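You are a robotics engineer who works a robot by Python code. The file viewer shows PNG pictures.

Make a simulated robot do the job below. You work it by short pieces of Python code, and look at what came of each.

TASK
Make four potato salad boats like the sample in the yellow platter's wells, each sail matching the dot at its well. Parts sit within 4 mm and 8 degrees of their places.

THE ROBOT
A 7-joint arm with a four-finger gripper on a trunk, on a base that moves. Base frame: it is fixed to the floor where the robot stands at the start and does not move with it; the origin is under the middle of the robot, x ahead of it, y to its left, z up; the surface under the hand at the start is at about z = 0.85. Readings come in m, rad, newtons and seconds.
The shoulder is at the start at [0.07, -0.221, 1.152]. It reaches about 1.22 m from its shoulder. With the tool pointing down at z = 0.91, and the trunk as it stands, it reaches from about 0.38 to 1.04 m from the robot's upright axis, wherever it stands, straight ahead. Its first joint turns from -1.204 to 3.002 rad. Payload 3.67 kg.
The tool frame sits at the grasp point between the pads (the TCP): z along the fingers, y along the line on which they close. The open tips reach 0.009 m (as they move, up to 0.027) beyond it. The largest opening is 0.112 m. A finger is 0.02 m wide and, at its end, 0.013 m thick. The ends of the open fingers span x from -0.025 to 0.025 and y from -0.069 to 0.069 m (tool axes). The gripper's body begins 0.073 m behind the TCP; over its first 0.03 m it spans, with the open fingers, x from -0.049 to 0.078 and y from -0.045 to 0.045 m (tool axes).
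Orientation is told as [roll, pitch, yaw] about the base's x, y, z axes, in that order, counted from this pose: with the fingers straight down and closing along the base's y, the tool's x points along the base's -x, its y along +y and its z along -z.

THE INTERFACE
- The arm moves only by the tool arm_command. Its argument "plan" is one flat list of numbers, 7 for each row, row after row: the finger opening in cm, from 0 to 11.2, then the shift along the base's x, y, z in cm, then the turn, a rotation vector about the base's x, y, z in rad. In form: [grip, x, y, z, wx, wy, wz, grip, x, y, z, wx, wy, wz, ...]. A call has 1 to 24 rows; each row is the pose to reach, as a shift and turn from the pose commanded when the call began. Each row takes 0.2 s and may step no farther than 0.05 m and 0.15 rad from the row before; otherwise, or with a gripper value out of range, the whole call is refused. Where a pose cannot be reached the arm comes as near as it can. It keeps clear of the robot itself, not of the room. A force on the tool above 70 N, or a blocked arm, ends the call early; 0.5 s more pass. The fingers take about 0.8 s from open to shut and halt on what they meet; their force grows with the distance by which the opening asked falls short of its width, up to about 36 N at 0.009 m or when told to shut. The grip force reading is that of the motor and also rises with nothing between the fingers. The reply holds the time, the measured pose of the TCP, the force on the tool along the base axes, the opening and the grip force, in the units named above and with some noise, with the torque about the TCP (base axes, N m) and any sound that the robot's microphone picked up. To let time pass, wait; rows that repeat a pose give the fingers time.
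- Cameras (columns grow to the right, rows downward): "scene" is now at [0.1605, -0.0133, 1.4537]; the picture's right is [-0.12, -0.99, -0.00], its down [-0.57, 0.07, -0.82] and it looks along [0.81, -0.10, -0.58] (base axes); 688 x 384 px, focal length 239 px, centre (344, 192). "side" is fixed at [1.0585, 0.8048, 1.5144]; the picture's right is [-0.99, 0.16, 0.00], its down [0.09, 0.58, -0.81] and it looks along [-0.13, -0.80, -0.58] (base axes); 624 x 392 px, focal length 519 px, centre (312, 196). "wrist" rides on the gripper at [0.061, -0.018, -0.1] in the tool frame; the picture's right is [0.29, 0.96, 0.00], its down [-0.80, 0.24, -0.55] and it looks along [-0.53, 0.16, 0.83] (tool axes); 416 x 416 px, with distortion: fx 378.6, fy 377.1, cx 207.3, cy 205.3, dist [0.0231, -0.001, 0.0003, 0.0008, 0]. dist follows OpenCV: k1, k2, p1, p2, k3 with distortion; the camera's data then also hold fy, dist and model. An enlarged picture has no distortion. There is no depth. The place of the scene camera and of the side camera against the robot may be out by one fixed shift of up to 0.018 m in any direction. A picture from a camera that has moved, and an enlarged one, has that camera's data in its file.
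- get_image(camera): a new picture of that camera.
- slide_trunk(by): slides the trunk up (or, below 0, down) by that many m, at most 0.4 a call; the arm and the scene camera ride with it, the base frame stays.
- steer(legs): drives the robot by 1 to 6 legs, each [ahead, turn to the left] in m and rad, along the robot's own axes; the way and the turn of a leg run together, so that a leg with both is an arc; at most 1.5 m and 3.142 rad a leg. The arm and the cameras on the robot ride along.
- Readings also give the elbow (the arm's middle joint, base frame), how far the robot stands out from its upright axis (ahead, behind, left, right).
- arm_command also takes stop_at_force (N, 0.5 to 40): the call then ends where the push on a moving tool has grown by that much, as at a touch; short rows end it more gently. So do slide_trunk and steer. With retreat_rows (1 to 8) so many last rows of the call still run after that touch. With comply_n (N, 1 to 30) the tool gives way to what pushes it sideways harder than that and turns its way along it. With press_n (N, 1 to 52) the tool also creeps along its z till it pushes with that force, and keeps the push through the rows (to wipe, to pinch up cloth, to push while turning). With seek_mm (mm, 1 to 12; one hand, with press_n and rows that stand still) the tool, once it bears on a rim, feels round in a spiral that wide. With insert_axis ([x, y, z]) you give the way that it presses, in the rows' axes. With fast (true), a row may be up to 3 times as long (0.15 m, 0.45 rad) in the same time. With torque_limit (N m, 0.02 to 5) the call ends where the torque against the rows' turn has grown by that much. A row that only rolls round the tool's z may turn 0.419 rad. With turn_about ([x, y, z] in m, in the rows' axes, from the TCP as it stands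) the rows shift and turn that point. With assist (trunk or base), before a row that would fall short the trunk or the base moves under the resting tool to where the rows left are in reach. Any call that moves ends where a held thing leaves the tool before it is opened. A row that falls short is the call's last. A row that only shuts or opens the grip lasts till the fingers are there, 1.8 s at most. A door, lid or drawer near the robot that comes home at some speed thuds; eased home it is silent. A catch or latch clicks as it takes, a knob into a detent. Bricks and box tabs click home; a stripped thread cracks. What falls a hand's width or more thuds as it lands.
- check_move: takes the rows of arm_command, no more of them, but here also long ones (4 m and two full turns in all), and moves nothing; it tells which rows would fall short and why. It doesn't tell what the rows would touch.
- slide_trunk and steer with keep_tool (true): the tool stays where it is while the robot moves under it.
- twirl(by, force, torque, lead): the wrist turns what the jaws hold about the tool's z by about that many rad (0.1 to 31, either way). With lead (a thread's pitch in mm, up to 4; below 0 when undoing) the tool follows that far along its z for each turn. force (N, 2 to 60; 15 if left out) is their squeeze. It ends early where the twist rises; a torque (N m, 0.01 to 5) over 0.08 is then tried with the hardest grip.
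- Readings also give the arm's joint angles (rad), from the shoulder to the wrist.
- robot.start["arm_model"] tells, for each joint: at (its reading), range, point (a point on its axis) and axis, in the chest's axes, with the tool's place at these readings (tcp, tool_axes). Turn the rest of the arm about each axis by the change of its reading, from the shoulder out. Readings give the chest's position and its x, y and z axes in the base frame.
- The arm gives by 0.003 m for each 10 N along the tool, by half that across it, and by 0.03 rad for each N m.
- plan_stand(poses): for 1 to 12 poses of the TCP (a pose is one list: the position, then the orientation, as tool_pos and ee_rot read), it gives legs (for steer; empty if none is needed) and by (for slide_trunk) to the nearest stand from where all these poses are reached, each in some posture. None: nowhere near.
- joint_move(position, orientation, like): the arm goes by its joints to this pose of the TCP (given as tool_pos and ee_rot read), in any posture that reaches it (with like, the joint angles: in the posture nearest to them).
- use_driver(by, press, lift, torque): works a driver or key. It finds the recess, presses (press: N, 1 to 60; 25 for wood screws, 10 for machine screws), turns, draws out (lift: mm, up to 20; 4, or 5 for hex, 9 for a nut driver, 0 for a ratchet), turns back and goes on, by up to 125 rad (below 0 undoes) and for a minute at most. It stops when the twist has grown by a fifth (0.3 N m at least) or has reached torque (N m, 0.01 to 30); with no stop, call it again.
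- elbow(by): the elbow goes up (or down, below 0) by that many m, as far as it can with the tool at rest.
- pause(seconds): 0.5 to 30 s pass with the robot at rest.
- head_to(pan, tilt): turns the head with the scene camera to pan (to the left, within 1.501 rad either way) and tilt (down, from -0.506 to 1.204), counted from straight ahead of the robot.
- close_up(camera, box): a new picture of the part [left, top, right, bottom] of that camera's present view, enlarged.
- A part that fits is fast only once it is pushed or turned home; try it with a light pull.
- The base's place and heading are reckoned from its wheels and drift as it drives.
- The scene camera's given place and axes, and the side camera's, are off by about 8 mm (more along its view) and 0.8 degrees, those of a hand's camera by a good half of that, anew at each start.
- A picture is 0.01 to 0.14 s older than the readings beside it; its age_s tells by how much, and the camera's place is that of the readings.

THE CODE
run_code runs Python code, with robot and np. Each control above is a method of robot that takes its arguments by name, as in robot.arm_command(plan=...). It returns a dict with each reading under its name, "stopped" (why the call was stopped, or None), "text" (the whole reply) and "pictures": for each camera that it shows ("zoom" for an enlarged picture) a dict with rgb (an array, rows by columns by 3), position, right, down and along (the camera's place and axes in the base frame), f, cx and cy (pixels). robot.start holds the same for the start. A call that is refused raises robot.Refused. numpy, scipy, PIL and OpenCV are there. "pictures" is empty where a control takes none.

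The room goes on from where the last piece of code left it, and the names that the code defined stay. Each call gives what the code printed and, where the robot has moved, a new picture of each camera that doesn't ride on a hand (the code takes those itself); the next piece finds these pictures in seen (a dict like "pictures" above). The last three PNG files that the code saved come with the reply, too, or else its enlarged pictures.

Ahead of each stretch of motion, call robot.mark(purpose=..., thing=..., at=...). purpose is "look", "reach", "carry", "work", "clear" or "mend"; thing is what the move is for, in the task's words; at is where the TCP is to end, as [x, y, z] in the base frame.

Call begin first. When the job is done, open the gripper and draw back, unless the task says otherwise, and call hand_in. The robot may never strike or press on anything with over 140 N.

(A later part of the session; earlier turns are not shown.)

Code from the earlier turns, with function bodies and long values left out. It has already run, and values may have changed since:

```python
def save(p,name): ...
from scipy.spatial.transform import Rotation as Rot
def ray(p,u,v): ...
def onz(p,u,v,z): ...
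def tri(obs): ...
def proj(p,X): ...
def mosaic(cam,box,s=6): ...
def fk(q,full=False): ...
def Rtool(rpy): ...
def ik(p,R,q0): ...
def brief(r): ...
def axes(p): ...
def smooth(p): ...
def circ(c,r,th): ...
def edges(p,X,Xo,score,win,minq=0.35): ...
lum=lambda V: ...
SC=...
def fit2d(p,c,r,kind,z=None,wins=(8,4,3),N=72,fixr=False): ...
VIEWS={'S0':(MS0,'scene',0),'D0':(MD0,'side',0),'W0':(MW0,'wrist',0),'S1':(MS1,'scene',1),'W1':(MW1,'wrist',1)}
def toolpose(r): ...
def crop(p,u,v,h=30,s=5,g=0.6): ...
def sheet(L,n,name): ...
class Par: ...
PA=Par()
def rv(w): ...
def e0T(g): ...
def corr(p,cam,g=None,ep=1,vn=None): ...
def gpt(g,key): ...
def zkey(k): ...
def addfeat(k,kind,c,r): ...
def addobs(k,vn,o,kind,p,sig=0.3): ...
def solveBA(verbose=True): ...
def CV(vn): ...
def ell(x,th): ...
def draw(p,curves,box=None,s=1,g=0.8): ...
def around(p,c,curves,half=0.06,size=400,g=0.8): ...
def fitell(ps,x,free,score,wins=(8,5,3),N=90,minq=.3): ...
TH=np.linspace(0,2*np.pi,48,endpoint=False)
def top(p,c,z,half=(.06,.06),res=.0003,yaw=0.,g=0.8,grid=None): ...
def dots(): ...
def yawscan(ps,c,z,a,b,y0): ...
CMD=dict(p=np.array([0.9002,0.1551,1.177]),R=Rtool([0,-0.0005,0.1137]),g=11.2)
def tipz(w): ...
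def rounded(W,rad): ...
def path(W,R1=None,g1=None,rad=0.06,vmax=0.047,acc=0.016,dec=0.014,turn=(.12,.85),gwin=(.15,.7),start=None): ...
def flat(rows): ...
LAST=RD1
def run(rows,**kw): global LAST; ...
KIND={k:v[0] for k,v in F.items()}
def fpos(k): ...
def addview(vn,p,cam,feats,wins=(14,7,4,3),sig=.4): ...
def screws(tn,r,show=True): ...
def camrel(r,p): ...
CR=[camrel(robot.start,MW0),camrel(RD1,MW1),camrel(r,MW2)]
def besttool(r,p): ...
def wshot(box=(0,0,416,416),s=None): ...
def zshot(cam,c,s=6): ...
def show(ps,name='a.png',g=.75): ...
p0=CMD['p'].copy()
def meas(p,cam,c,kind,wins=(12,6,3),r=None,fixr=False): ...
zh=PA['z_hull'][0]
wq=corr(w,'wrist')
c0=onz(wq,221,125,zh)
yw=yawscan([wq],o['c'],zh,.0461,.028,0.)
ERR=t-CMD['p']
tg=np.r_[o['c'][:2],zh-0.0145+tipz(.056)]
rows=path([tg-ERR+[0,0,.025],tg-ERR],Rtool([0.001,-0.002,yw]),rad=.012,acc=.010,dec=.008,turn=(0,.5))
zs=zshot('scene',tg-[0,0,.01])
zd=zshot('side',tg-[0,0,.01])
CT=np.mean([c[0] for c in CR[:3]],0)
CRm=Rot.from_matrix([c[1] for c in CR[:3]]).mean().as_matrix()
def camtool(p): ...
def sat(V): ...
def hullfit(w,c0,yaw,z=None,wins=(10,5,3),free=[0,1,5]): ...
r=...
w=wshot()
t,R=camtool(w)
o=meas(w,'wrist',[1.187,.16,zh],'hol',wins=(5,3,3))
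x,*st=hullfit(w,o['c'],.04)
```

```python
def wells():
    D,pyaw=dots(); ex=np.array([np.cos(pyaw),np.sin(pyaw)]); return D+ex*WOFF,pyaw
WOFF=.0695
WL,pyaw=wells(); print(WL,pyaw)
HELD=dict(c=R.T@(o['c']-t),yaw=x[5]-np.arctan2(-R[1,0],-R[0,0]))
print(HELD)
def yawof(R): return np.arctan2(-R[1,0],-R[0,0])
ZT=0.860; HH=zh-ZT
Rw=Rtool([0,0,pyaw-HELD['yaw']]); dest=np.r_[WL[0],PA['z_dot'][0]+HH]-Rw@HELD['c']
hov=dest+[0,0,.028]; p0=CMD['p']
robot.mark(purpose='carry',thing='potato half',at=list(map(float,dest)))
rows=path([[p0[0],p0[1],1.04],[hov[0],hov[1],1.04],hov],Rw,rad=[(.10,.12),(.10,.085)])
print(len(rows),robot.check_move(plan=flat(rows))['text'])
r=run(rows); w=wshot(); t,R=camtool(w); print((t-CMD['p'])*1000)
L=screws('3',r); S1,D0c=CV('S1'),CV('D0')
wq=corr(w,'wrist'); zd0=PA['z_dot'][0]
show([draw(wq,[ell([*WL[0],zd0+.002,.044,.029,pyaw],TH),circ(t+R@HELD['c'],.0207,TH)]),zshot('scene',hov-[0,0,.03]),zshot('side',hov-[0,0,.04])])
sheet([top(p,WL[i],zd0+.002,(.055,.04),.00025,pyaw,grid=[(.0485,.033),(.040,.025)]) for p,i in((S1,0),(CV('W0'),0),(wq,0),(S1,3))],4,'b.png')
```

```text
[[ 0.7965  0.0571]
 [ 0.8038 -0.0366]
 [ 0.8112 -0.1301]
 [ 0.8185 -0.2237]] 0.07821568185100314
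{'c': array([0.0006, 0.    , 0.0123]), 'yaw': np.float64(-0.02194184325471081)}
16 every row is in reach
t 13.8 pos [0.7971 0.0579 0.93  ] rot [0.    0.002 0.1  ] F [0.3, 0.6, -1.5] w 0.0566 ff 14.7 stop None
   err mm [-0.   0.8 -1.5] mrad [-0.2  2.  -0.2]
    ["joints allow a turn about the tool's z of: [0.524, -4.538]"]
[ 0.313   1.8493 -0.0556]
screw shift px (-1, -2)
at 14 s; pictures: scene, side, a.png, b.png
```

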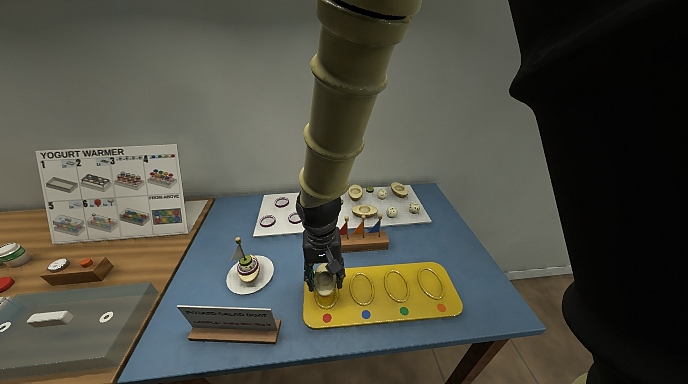

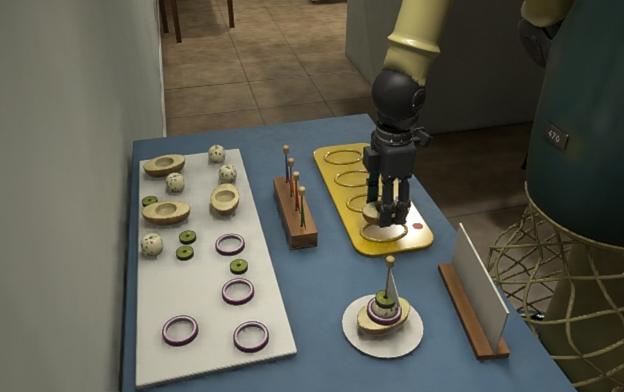

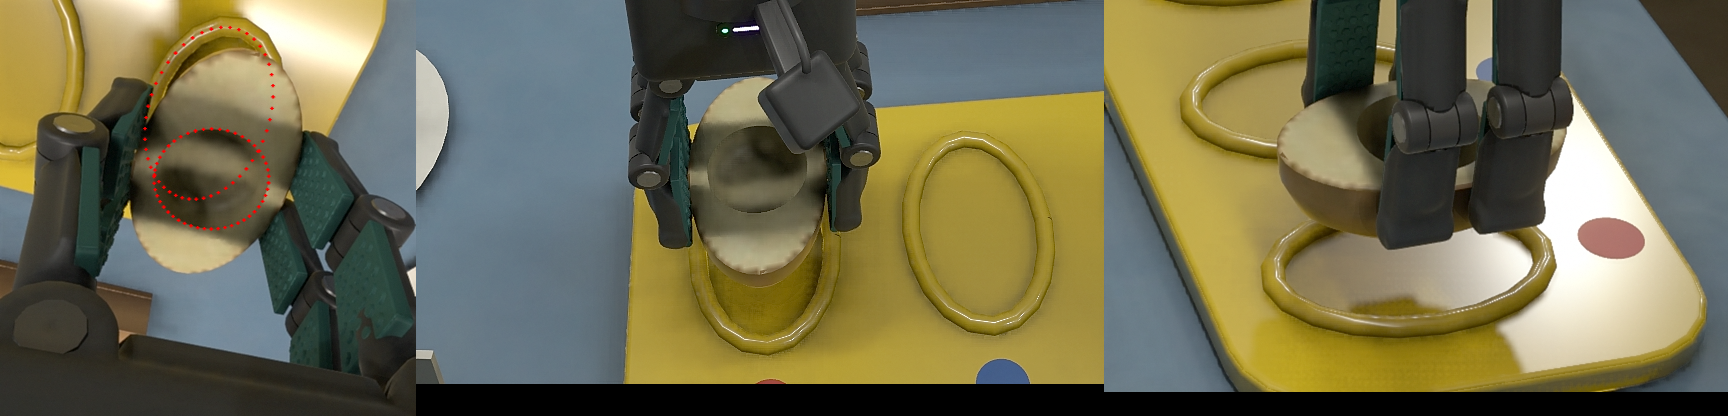

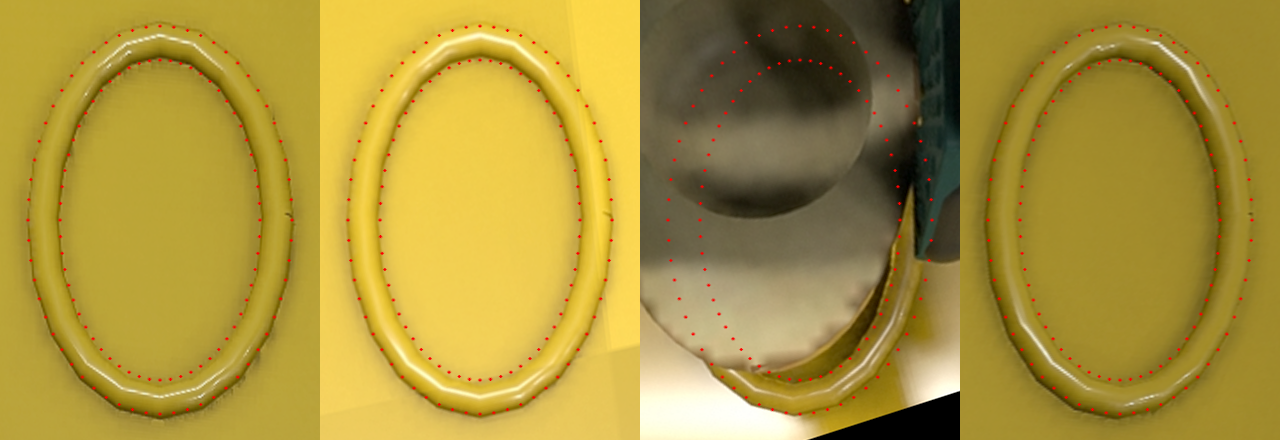

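```python
t,R=besttool(r,w); ERR=t-CMD['p']; ERR[2]=0.0005; print(ERR)
rows=path([dest-ERR],acc=.010,dec=.005); print(len(rows))
r=run(rows); w=wshot(); t,R=camtool(w); print((t-CMD['p'])*1000)
zs=zshot('scene',dest-[0,0,.02]); zd=zshot('side',dest-[0,0,.03]); show([w,zs,zd])
tgt=np.r_[WL[0],PA['z_dot'][0]+HH]
for p,cam in((w,'wrist'),(zs,'scene')):
    o=meas(p,cam,tgt,'hol',wins=(6,3,3)); print(cam,(o['c']-tgt)*1000,o['r'],o['n'])
```

```text
[0.0001 0.0013 0.0005]
5
t 15.1 pos [0.7956 0.0574 0.9026] rot [-0.001  0.002  0.102] F [1.2, -0.7, -1.4] w 0.0566 ff 14.8 stop None
   err mm [-1.4  1.6 -0.4] mrad [-1.2  1.9  1.8]
    ["joints allow a turn about the tool's z of: [0.349, -4.538]"]
[-1.1579  0.0044 -0.2788]
wrist [-1.6467 -1.5177  0.    ] 0.020452624032071317 38
scene [-0.4742 -1.0816  0.    ] 0.020656699840580803 28
at 15 s; pictures: scene, side, a.png
```

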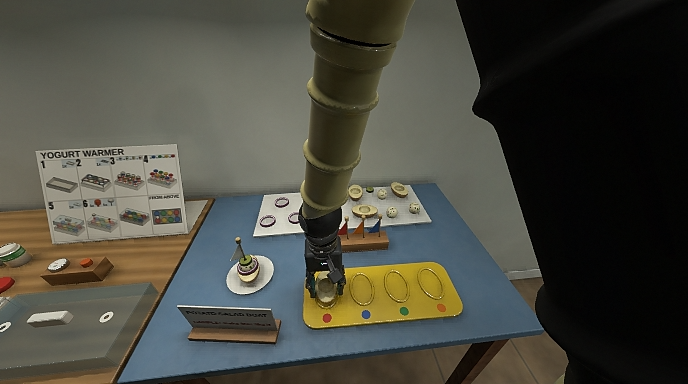

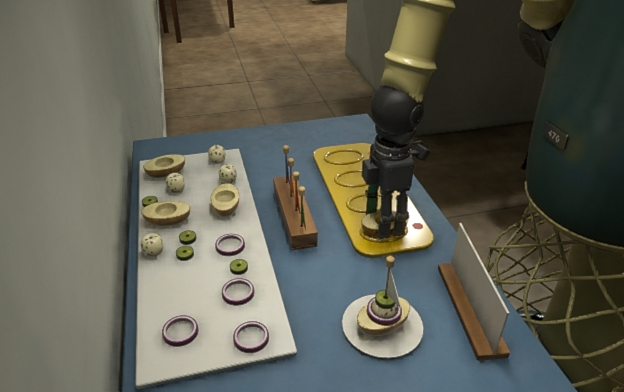

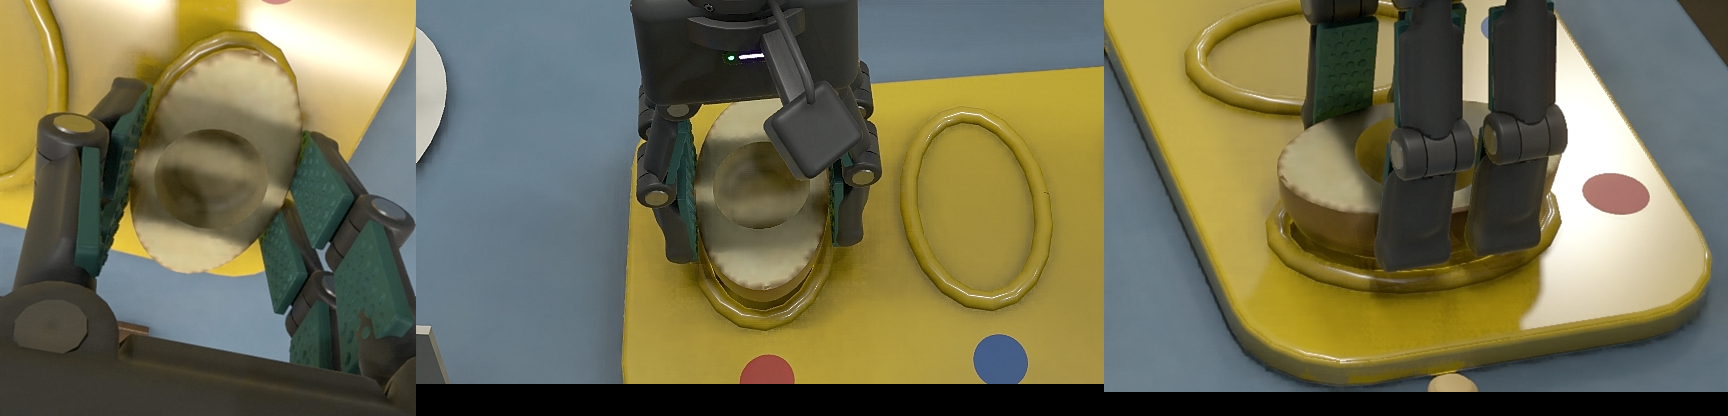

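```python
def fixedview(p,cam):
    "scene/side picture with the calibrated fixed pose"
    ref=CV('S1') if cam=='scene' else CV('D0'); q=dict(p); q.update({k:ref[k] for k in('position','right','down','along')}); return q
sq=fixedview(zs,'scene')
for k in('dR','dB'):
    for nm,q in(('fixed',sq),('read',corr(zs,'scene'))):
        o=fit2d(q,fpos(k),PA['r_dot'][0],KIND[k],wins=(6,3,3)); print(k,nm,(o['c']-fpos(k))*1000,o['n'])
dq=fixedview(zd,'side')
o=fit2d(dq,fpos('dR'),PA['r_dot'][0],KIND['dR'],wins=(6,3,3)); print('side dR',(o['c']-fpos('dR'))*1000)
x,*st=fitell([sq,dq],[*tgt,.0463,.0283,pyaw],[0,1,2,5],lambda V:V[...,2]+.3*V[...,1],wins=(6,4,3)); print((x[:3]-tgt)*1000,x[5]-pyaw,st)
o=fit2d(sq,tgt,.0207,'hol',wins=(5,3,3),fixr=True); print((o['c']-tgt)*1000,o['n'])
show([around(q,tgt,[ell(x,TH),circ(x[:3],.0207,TH)],.06,600) for q in(sq,dq)])
```

```text
dR fixed [-0.1467  0.0894  0.    ] 36
dR read [ 0.3499 -0.0173  0.    ] 36
dB fixed [-0.1389  0.1245  0.    ] 53
dB read [0.3459 0.0229 0.    ] 53
side dR [-0.0109 -0.0404  0.    ]
[-0.5134 -1.0947 -2.1506] -0.002250505681497622 [65, 86, 0.5124662256233818]
[-0.9469 -0.9765  0.    ] 28
at 15 s; pictures: a.png
```

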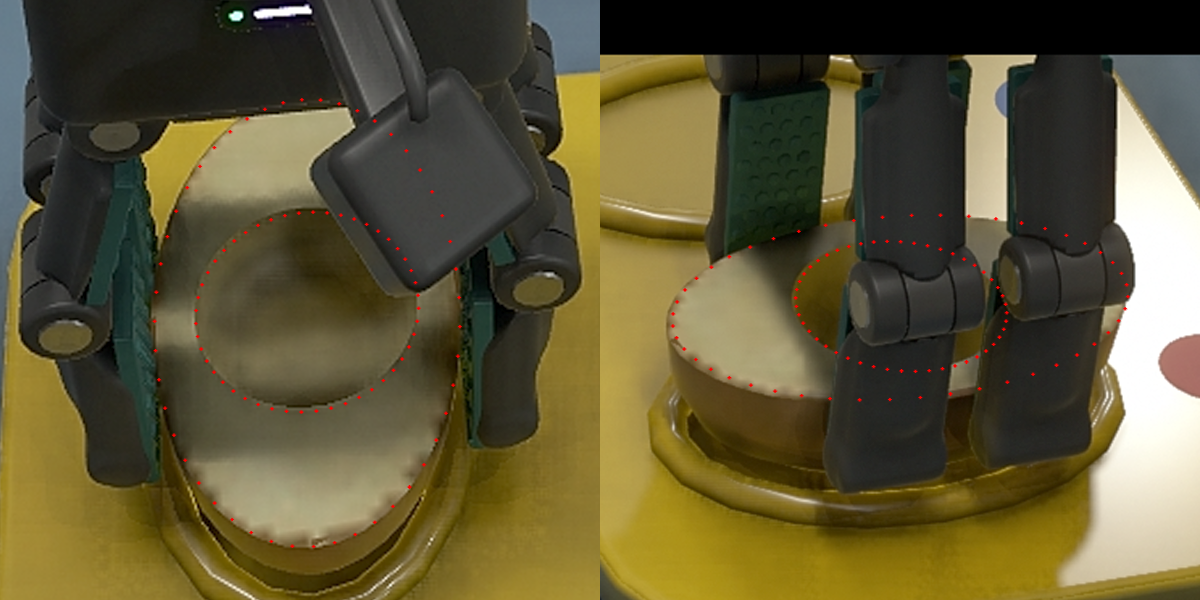

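```python
ZTRAV=1.035
def release(shift=(0,0,0),g=7.0,thing=''):
    p=CMD['p']+np.array(shift); rows=[]
    if np.linalg.norm(shift)>0: run([(p,CMD['R'],CMD['g'])])
    robot.mark(purpose='clear',thing=thing,at=list(map(float,p)))
    return run([(p,CMD['R'],g)])
def travel(hov,R1,g1=None,z=ZTRAV,up=.10,down=.10,gwin=.25,**kw):
    p0=CMD['p']; za=max(z,p0[2]); 
    d=np.linalg.norm(hov[:2]-p0[:2])
    return path([[p0[0],p0[1],za],[hov[0],hov[1],max(z,hov[2]+1e-4)],hov],R1,g1,rad=[(min(up,(za-p0[2])*.8),min(.11,d/2)),(min(.11,d/2),min(down,(z-hov[2])*.8+1e-5))],gwin=(gwin,1),**kw)
r=release((.0006,.0009,-.0007),7.2,'potato half')
YH={'hB':-0.017,'hC':1.513,'hD':0.352}
hov=np.r_[PA['fhB'],zh+.010+tipz(.074)]
robot.mark(purpose='reach',thing='potato half',at=list(map(float,hov)))
rows=travel(hov,Rtool([0,0,YH['hB']]),7.4+.2); print(len(rows),robot.check_move(plan=flat(rows))['text'])
r=run(rows); w=wshot()
o=meas(w,'wrist',fpos('hB'),'hol',wins=(10,5,3)); x,*st=hullfit(w,o['c'],YH['hB']); print((o['c']-fpos('hB'))*1000,o['r'],o['n'],x,st)
zd=zshot('side',tgt); dq=fixedview(zd,'side'); zs=zshot('scene',tgt); sq=fixedview(zs,'scene')
def fitcirc(qs,c,r,kind,free=[0,1,2],wins=(6,4,3)): return fitell(qs,[*c,r,r,0],free,SC[kind],wins=wins)
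xx,*st=fitcirc([sq,dq],tgt,.0207,'hol'); print('placed',(xx[:3]-tgt)*1000,st)
show([draw(corr(w,'wrist'),[ell(x,TH)]),around(sq,tgt,[ell(xx,TH)]),around(dq,tgt,[ell(xx,TH)])])
```

```text
t 15.7 pos [0.7977 0.0574 0.9017] rot [-0.001  0.002  0.1  ] F [-0.9, 0.0, 0.8] w 0.0566 ff 14.3 stop None
   err mm [ 0.1  0.7 -0.6] mrad [-1.2  1.9 -0.2]
    ["joints allow a turn about the tool's z of: [0.349, -4.538]"]
t 16.2 pos [0.7978 0.0572 0.9015] rot [-0.001  0.002  0.102] F [0.5, 0.2, 0.0] w 0.0718 ff 0.1 stop None
   err mm [ 0.2  0.5 -0.8] mrad [-1.2  1.9  1.8]
    ['mean force: [0.13, 0.22, 0.13]', "joints allow a turn about the tool's z of: [0.349, -4.538]"]
16 every row is in reach
t 19.8 pos [ 1.2136 -0.0383  0.9243] rot [-0.001  0.003 -0.015] F [0.1, -0.3, 0.0] w 0.0756 ff 0.0 stop None
   err mm [ 1.1 -0.1  2.4] mrad [-1.  3.  2.]
    ["joints allow a turn about the tool's z of: [3.142, -3.84]"]
[1.2142 1.4385 0.    ] 0.020697616452439564 41 [ 1.2131 -0.0372  0.8895  0.0463  0.0283 -0.0264] [63, 90, 0.7970256128147604]
placed [ 1.3913  0.1897 -1.6702] [178, 178, 0.1468487157231792]
at 20 s; pictures: scene, side, a.png
```

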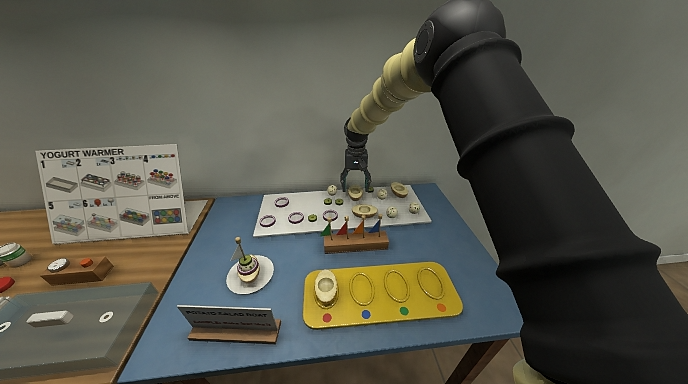

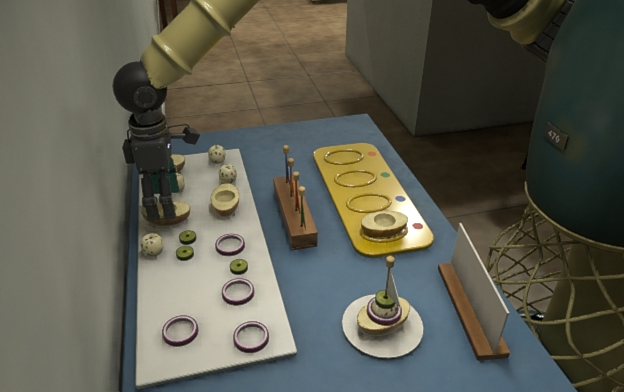

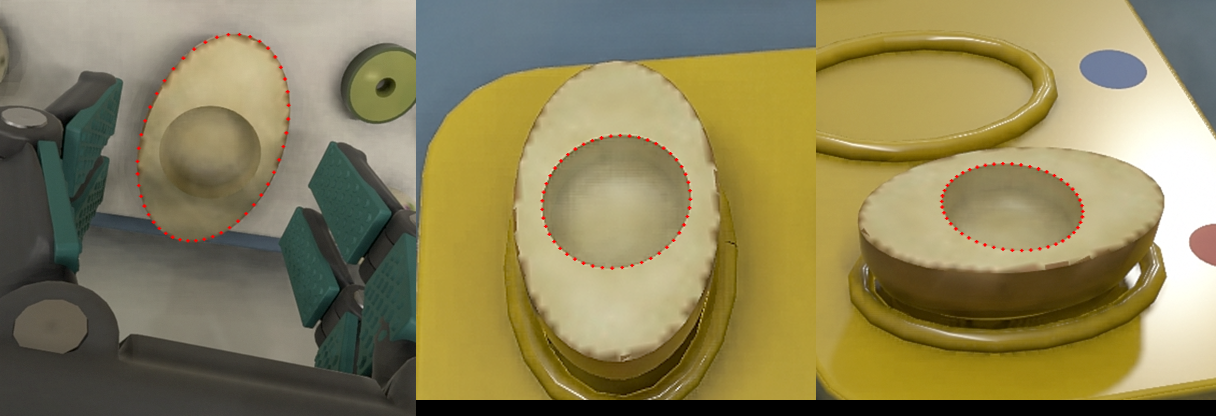

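```python
BOAT={0:dict(hull=xx[:3].copy())}
L=[top(p,WL[i],0.8625,(.055,.04),.00025,pyaw,grid=[(.0485,.033),(.040,.025)]) for p,i in((CV('S1'),1),(CV('W0'),1),(CV('D0'),1),(CV('S0'),1),(CV('D0'),2))]
sheet(L,5,'b.png')
def rel(w,c):
    "part centre c (fitted in this wrist picture) in the tool frame"
    t,R=camtool(w); return R.T@(np.array(c)-t)
def toolnow(w,r=None):
    t,R=besttool(r or LAST,w); return t,R
def down_to(w,c,ztcp,yaw=None,**kw):
    "go down so that the TCP stands over c, as seen in wrist picture w"
    tc,_=camtool(w); t,_=toolnow(w)
    tg=CMD['p']+np.r_[c[:2]-tc[:2],ztcp-t[2]]
    R1=CMD['R'] if yaw is None else Rtool([0.001,-0.002,yaw])
    return run(path([tg],R1,acc=.012,dec=.007,turn=(0,.6)),**kw)
c=(o['c']+x[:3])/2
robot.mark(purpose='reach',thing='potato half',at=[float(c[0]),float(c[1]),0.901])
r=down_to(w,c,zh-0.0135+tipz(.056),-0.022); w=wshot()
o=meas(w,'wrist',c,'hol',wins=(10,5,3)); print('rel',rel(w,o['c']))
if np.abs(rel(w,o['c'])[:2]).max()<.004 and abs(r['contact_force'][2])<4:
    r=run([(CMD['p'],CMD['R'],5.2)]); w=wshot()
    o=meas(w,'wrist',c,'hol',wins=(10,5,3)); x,*st=hullfit(w,o['c'],-.02); print(rel(w,o['c']),rel(w,x[:3]),o['r'],o['n'],x[5]-yawof(camtool(w)[1]),st)
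show([draw(corr(w,'wrist'),[ell(x,TH)])])
```

```text
t 20.9 pos [ 1.2117 -0.0386  0.901 ] rot [ 0.001  0.001 -0.022] F [-0.4, 0.1, 0.3] w 0.0756 ff 0.0 stop None
   err mm [0.7 0.3 1.6] mrad [0.1 3.  0. ]
    ["joints allow a turn about the tool's z of: [3.142, -3.84]"]
rel [-0.0007  0.0002  0.011 ]
t 21.5 pos [ 1.2119 -0.0389  0.9007] rot [ 0.001  0.003 -0.022] F [-0.8, 0.6, 0.4] w 0.0559 ff 13.9 stop None
   err mm [ 0.9 -0.   1.3] mrad [0.1 5.  0. ]
    ['mean force: [0.09, -0.05, 0.28]', "joints allow a turn about the tool's z of: [3.142, -3.84]"]
[-0.0006  0.0001  0.0107] [ 0.0003 -0.0002  0.0107] 0.02078288320826215 40 0.0006699487814770914 [52, 88, 0.8965807309261336]
at 22 s; pictures: scene, side, b.png, a.png
```

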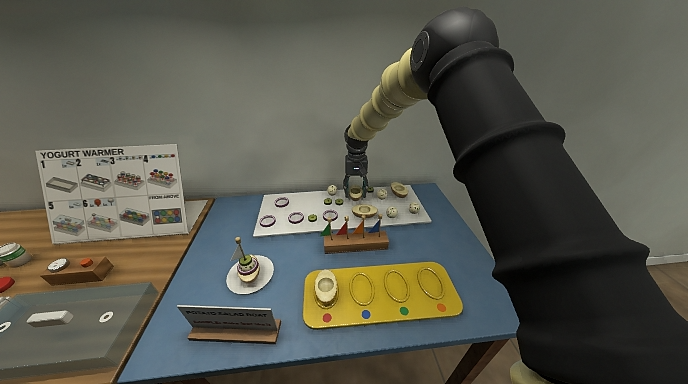

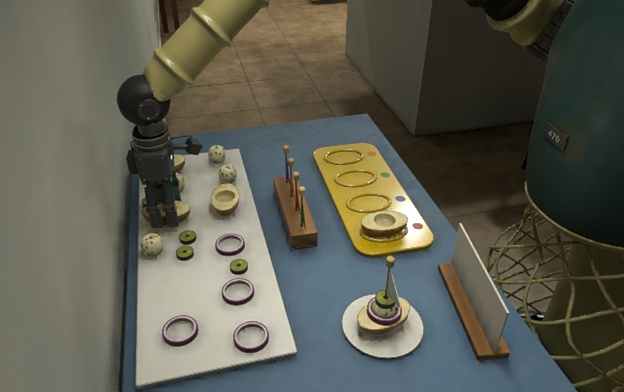

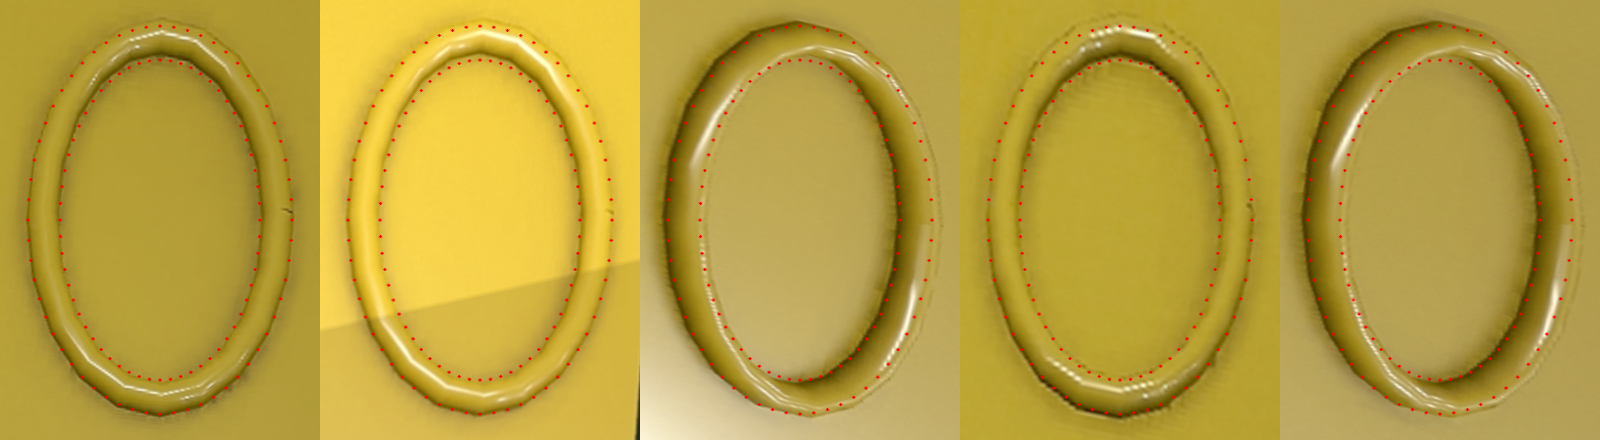

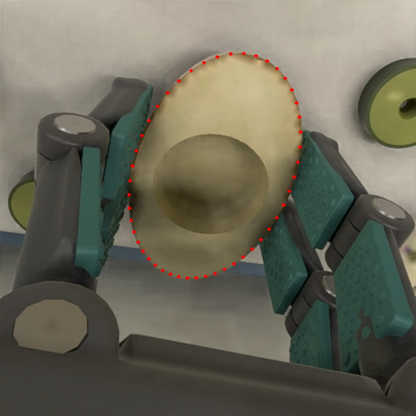

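```python
WOFF=.0700; WL,pyaw=wells()
HULLSC=lambda V:V[...,2]+.3*V[...,1]
def carry_hull(i,held_c,held_yaw,z=ZTRAV,flip=False):
    Rw=Rtool([0.001,-0.002,pyaw-held_yaw]); tgt=np.r_[WL[i],zh]; dest=tgt-Rw@held_c
    robot.mark(purpose='carry',thing='potato half',at=list(map(float,dest)))
    rows=travel(dest+[0,-.0004,.0035],Rw,z=z,dec=.010); ck=robot.check_move(plan=flat(rows[:24]))['text']; print(len(rows),ck)
    assert 'every row' in ck
    r=run(rows); w=wshot(); t,R=toolnow(w); est=t+R@held_c
    zs=zshot('scene',tgt); sq=fixedview(zs,'scene'); zd=zshot('side',tgt); dq=fixedview(zd,'side')
    x,*st=fitell([sq,dq],[*est,.0460,.0280,pyaw],[0,1,2,5],HULLSC,wins=(6,4,3)); o=fit2d(sq,est,.0207,'hol',wins=(5,3,3),fixr=True)
    print('by arm',(est-tgt)*1000,'outline',(x[:3]-tgt)*1000,x[5]-pyaw,st,'hollow',(o['c']-tgt)*1000 if o else None,o['n'] if o else 0)
    show([w]+[around(q,tgt,[ell(x,TH)],.06,416) for q in(sq,dq)])
    return tgt,est,x,o
tgt,est,x,o=carry_hull(1,np.array([-0.0003,0,0.0110]),0.0)
```

```text
17 every row is in reach
t 25.3 pos [ 0.8032 -0.0372  0.9071] rot [-0.001  0.001  0.078] F [1.2, -0.4, -0.6] w 0.0559 ff 13.8 stop None
   err mm [-0.8 -0.2  3.1] mrad [-2.2  2.8 -0.2]
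    ["joints allow a turn about the tool's z of: [1.396, -4.538]"]
by arm [-0.3826  0.0647  5.8487] outline [ 0.5783 -0.7592  4.3388] -0.01003614652216854 [61, 99, 0.7085003249017028] hollow [ 0.9235 -0.2534  5.8487] 34
at 25 s; pictures: scene, side, a.png
```

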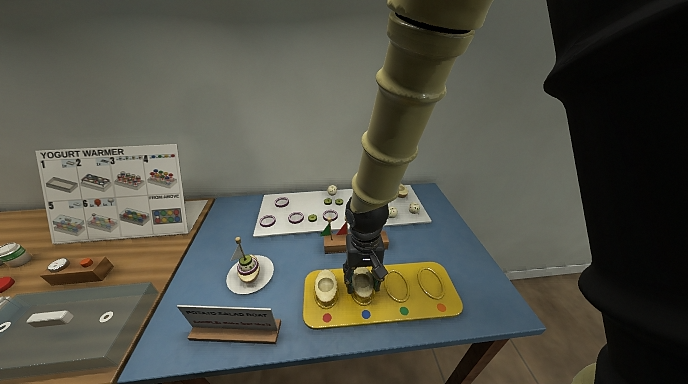

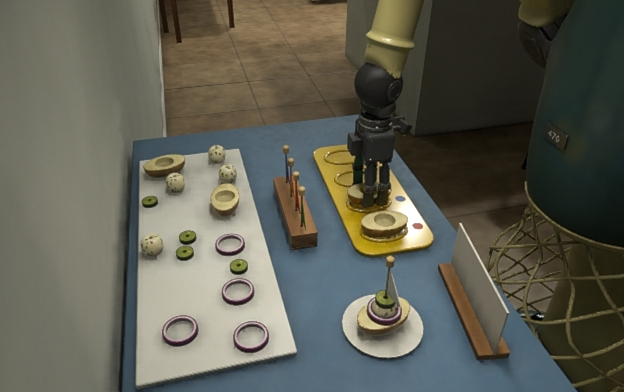

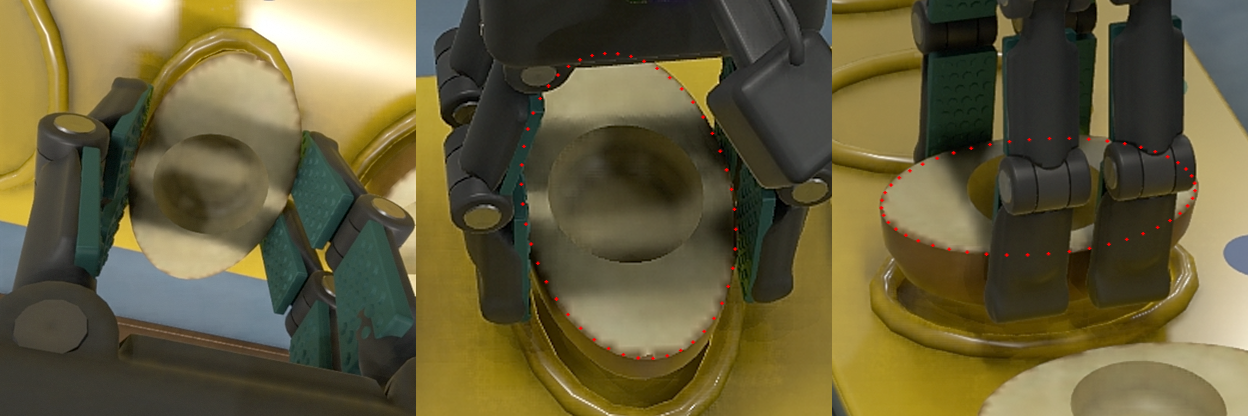

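```python
def setdown(shift,g,thing,n=2):
    p=CMD['p'].copy(); sh=np.array(shift)
    fr={1:[1],2:[.65,1],3:[.45,.85,1]}[n]
    r=run([(p+np.r_[sh[:2]*min(1,f*1.5),sh[2]*f],CMD['R'],CMD['g']) for f in fr])
    if r['stopped'] or np.abs(r['contact_force']).max()>8: print('NOT released'); return None
    robot.mark(purpose='clear',thing=thing,at=list(map(float,CMD['p'])))
    return run([(CMD['p'],CMD['R'],g)])
def placed_hull(i):
    tgt=np.r_[WL[i],zh]; sq=fixedview(zshot('scene',tgt),'scene'); dq=fixedview(zshot('side',tgt),'side')
    xx,*st=fitcirc([sq,dq],tgt,.0207,'hol'); y,*s2=fitell([sq,dq],[*xx[:3],.0460,.0280,pyaw],[5],HULLSC,wins=(6,4,3))
    print('placed',i,(xx[:3]-tgt)*1000,st,'yaw',y[5]-pyaw); BOAT[i]=dict(hull=xx[:3].copy())
    return [around(q,tgt,[ell(xx,TH)],.06,416) for q in(sq,dq)]
def hover_hull(k):
    hov=np.r_[PA['f'+k],zh+.010+tipz(.074)]
    robot.mark(purpose='reach',thing='potato half',at=list(map(float,hov)))
    rows=travel(hov,Rtool([0.001,-0.002,YH[k]]),7.4 if k=='hD' else 7.6); ck=robot.check_move(plan=flat(rows[:24]))['text']; print(len(rows),ck); assert 'every row' in ck
    r=run(rows); w=wshot()
    o=meas(w,'wrist',fpos(k),'hol',wins=(10,5,3)); x,*st=hullfit(w,o['c'],YH[k]); print((o['c']-fpos(k))*1000,o['r'],o['n'],x,st)
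    return w,o,x
r=setdown((-.0004,.0003,-.0056),7.2,'potato half')
if r:
    w,o,x=hover_hull('hC'); show([draw(corr(w,'wrist'),[ell(x,TH)])]+placed_hull(1))
```

```text
t 26.0 pos [ 0.8029 -0.0354  0.8995] rot [0.001 0.004 0.078] F [1.0, 0.8, -0.9] w 0.0559 ff 14.4 stop None
   err mm [-0.7  1.3  1.1] mrad [-0.5  6.  -0.2]
    ["joints allow a turn about the tool's z of: [1.396, -4.538]"]
t 26.5 pos [ 0.803  -0.0356  0.8993] rot [0.001 0.002 0.078] F [-0.9, -0.1, 0.3] w 0.0716 ff 0.0 stop None
   err mm [-0.6  1.1  0.9] mrad [-0.3  4.  -0.2]
    ['mean force: [0.0, 0.45, 0.02]', "joints allow a turn about the tool's z of: [1.396, -4.538]"]
17 every row is in reach
t 30.5 pos [ 1.0969 -0.0645  0.9229] rot [ 0.    -0.002  1.51 ] F [0.4, 0.4, 1.1] w 0.0757 ff 0.1 stop None
   err mm [-0.8  1.2  1. ] mrad [-0.1 -1.  -3. ]
    ["joints allow a turn about the tool's z of: [3.665, -2.443]"]
[-0.4707  0.3385  0.    ] 0.020682610032184506 58 [ 1.0974 -0.066   0.8895  0.0463  0.0283  1.495 ] [82, 90, 0.5682275766332971]
placed 1 [ 0.4483  0.3787 -0.2286] [174, 174, 0.20424594925010153] yaw 0.0028672106199961606
at 30 s; pictures: scene, side, a.png
```

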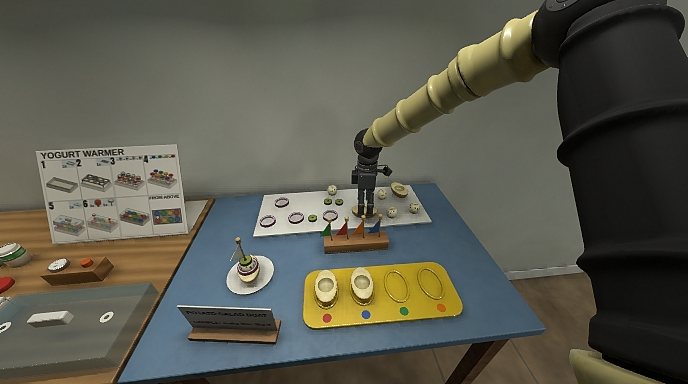

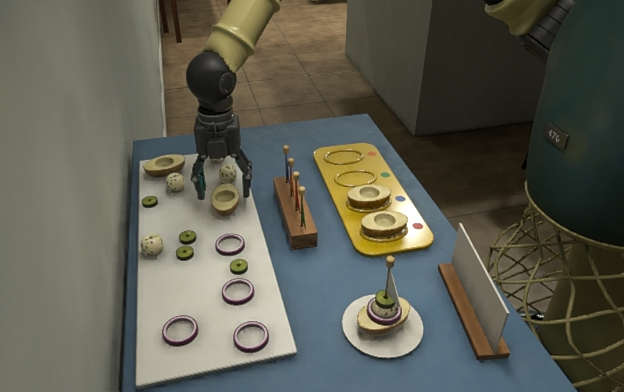

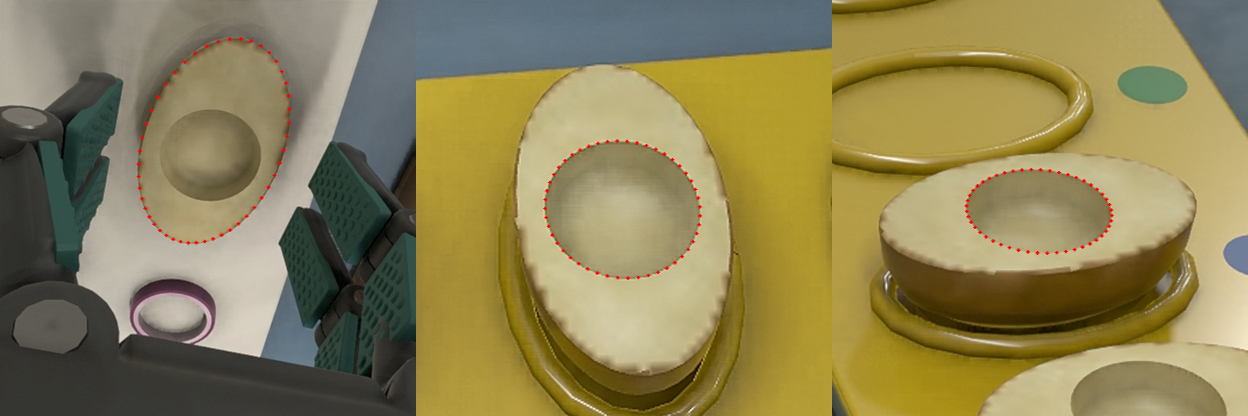

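```python
VIEWS['W4']=(w,'wrist',1); q=corr(w,'wrist')
for k in('hC','r4'):
    oo=fit2d(q,fpos(k),PA['r_'+KIND[k][:3]][0],KIND[k],wins=(4,2,2)); print(k,(oo['c']-fpos(k))*1000,oo['r'],oo['n']); addobs(k,'W4',oo,KIND[k],q,.3)
def grasp_hull(w,o,x,yaw):
    c=(o['c']+x[:3])/2
    robot.mark(purpose='reach',thing='potato half',at=[float(c[0]),float(c[1]),0.901])
    r=down_to(w,c,zh-0.0140+tipz(.056),yaw); w=wshot()
    o=meas(w,'wrist',c,'hol',wins=(10,5,3)); print('rel',rel(w,o['c']),o['n'])
    if not(np.abs(rel(w,o['c'])[:2]).max()<.004 and abs(r['contact_force'][2])<4 and o['n']>25): show([w]); return None
    r=run([(CMD['p'],CMD['R'],5.2)]); w=wshot()
    o=meas(w,'wrist',c,'hol',wins=(10,5,3)); x,*st=hullfit(w,o['c'],yaw); hy=x[5]-yawof(camtool(w)[1]); print(rel(w,o['c']),rel(w,x[:3]),o['r'],o['n'],hy,st)
    if not .054<r['grip_width']<.059: show([w]); return None
    hc=rel(w,o['c']); hc[2]=toolnow(w)[0][2]-zh
    return hc,hy
h=grasp_hull(w,o,x,1.505)
if h: tgt,est,x,o=carry_hull(2,*h)
```

```text
hC [-0.4707  0.3385  0.    ] 0.020682610032184506 58
r4 [-0.3625  0.6514  0.    ] 0.024489556558698 60
t 31.7 pos [ 1.0971 -0.0657  0.8998] rot [ 0.    -0.002  1.51 ] F [0.9, -0.3, 0.3] w 0.0757 ff 0.0 stop None
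   err mm [-0.8  0.2  0.1] mrad [-0.1 -1.   5. ]
    ["joints allow a turn about the tool's z of: [3.665, -2.443]"]
rel [0.0004 0.0001 0.0094] 52
t 32.2 pos [ 1.0974 -0.066   0.8995] rot [ 0.    -0.002  1.51 ] F [1.2, 0.1, 0.6] w 0.056 ff 14.1 stop None
   err mm [-0.5 -0.1 -0.2] mrad [-0.1 -1.   5. ]
    ['mean force: [0.26, -0.02, 0.47]', "joints allow a turn about the tool's z of: [3.665, -2.443]"]
[ 0.0003 -0.0002  0.0091] [ 0.0008 -0.0003  0.0091] 0.02050511270337838 42 -0.010823291174642646 [78, 88, 0.6207470824732432]
17 every row is in reach
t 35.9 pos [ 0.8131 -0.1297  0.9034] rot [ 0.002 -0.001  0.087] F [0.7, 0.1, 0.0] w 0.056 ff 13.7 stop None
   err mm [1.2 0.6 0.8] mrad [ 0.9  1.1 -2. ]
    ["joints allow a turn about the tool's z of: [2.443, -4.189]"]
by arm [ 0.4836 -0.1859  4.1856] outline [ 1.2938 -0.8511  1.9308] -0.014530560420327118 [73, 92, 0.4626057769539511] hollow [ 1.2507 -0.1515  4.1856] 28
at 36 s; pictures: scene, side, a.png
```

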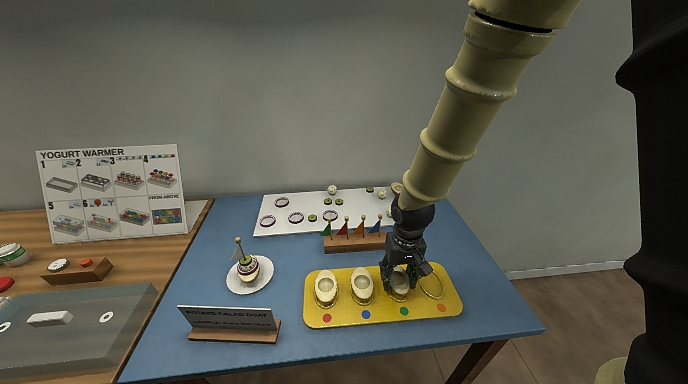

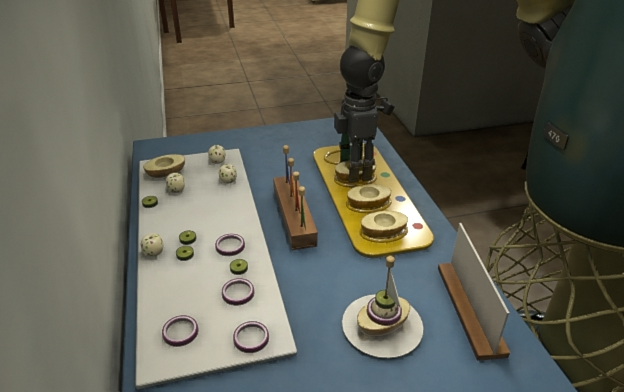

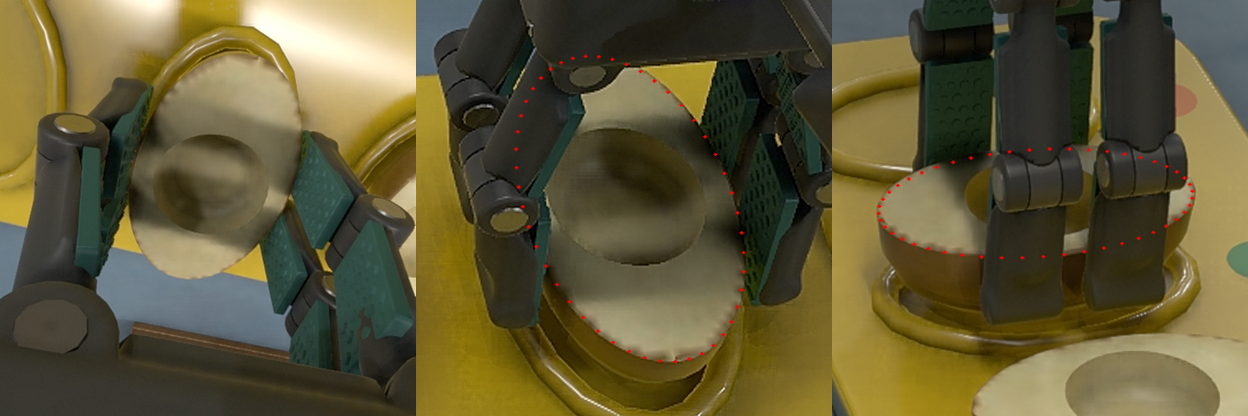

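```python
r=setdown((-.0010,.0002,-.0038),7.2,'potato half')
if r:
    w,o,x=hover_hull('hD'); show([draw(corr(w,'wrist'),[ell(x,TH)])]+placed_hull(2))
```

```text
t 36.6 pos [ 0.8108 -0.1301  0.9002] rot [ 0.002 -0.001  0.087] F [0.1, 0.3, -1.0] w 0.056 ff 14.6 stop None
   err mm [-0.1 -0.   1.4] mrad [ 0.9  1.1 -2. ]
    ["joints allow a turn about the tool's z of: [2.443, -4.189]"]
t 37.2 pos [ 0.811  -0.1303  0.8998] rot [ 0.002 -0.001  0.087] F [-0.5, 0.1, 0.8] w 0.0716 ff 0.0 stop None
   err mm [ 0.1 -0.2  1. ] mrad [ 0.9  1.1 -2. ]
    ['mean force: [-0.25, 0.22, 0.16]', "joints allow a turn about the tool's z of: [2.443, -4.189]"]
16 every row is in reach
t 40.9 pos [ 1.2302 -0.215   0.9211] rot [0.003 0.002 0.348] F [0.5, 0.1, 0.4] w 0.0737 ff 0.0 stop None
   err mm [ 1.2  1.6 -0.8] mrad [ 0.5  4.4 -4. ]
    ["joints allow a turn about the tool's z of: [3.84, -3.142]"]
[-0.4317 -0.6676  0.    ] 0.02073323336135435 53 [ 1.228  -0.2178  0.8895  0.0463  0.0283  0.36  ] [69, 90, 0.7619551443532244]
placed 2 [ 0.6785  0.3763 -0.2379] [178, 178, 0.36752569193248513] yaw 0.002638618200937859
at 41 s; pictures: scene, side, a.png
```

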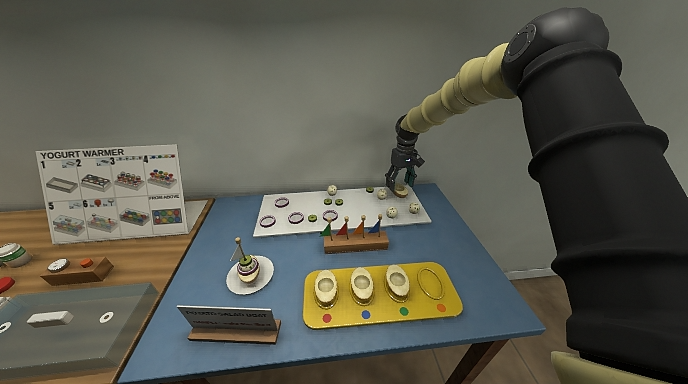

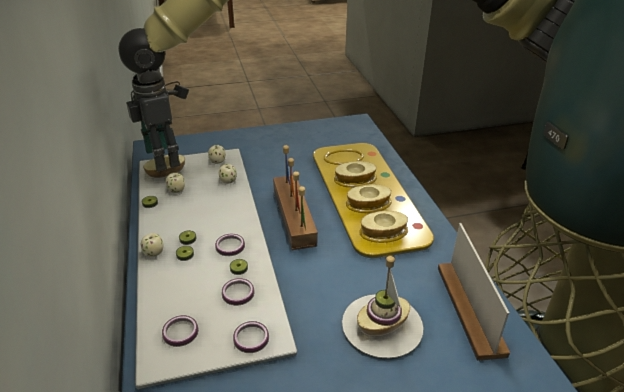

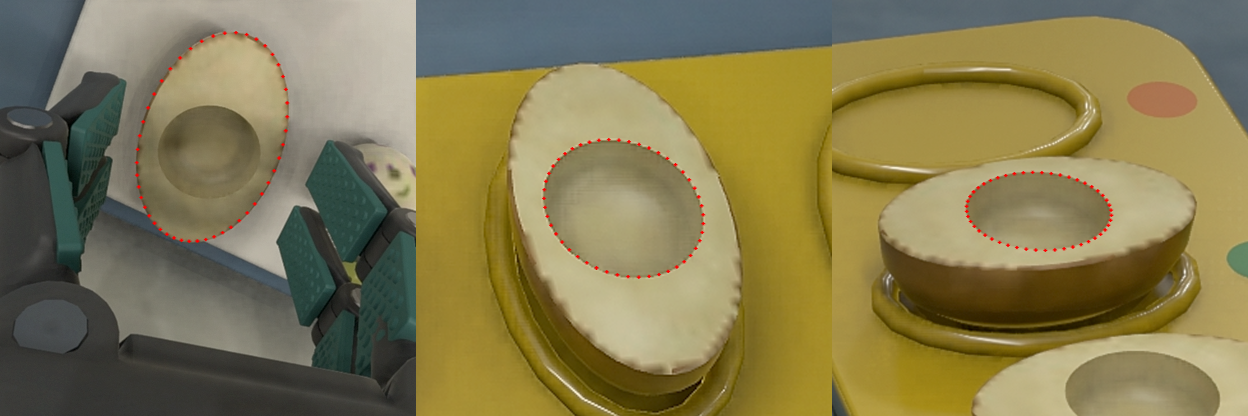

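```python
VIEWS['W5']=(w,'wrist',1); addobs('hD','W5',o,'hol',corr(w,'wrist'),.3)
h=grasp_hull(w,o,x,0.356)
if h: tgt,est,x,o=carry_hull(3,*h,z=0.985)
```

```text
t 42.7 pos [ 1.2292 -0.2168  0.9009] rot [0.004 0.003 0.356] F [0.2, 0.4, 0.3] w 0.0737 ff 0.1 stop None
   err mm [1.5 1.4 0.1] mrad [ 1.1  5.7 -0. ]
    ["joints allow a turn about the tool's z of: [3.84, -3.142]"]
rel [-0.0005  0.0007  0.0111] 40
t 43.4 pos [ 1.2276 -0.2164  0.902 ] rot [0.004 0.003 0.356] F [0.1, 0.7, 0.3] w 0.0566 ff 14.8 stop None
   err mm [-0.1  1.8  1.2] mrad [ 1.1  5.7 -0. ]
    ['mean force: [-0.14, 0.1, 0.4]', "joints allow a turn about the tool's z of: [3.84, -3.142]"]
[-0.0003 -0.0002  0.0109] [-0.     -0.0002  0.0109] 0.020459146786147388 34 0.010058473609725227 [76, 90, 0.39458669296277515]
15 every row is in reach
t 46.6 pos [ 0.8195 -0.2236  0.9068] rot [0.001 0.004 0.074] F [0.0, 0.4, -1.6] w 0.0566 ff 14.8 stop None
   err mm [0.8 0.4 2. ] mrad [-0.4  6.   5.8]
    ["joints allow a turn about the tool's z of: [3.142, -4.014]"]
by arm [ 0.1033 -0.2733  5.5859] outline [ 1.7695 -0.5304  3.0147] 0.0001672905504833122 [75, 92, 0.42005906222120826] hollow [1.3749 0.5801 5.5859] 21
at 47 s; pictures: scene, side, a.png
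```

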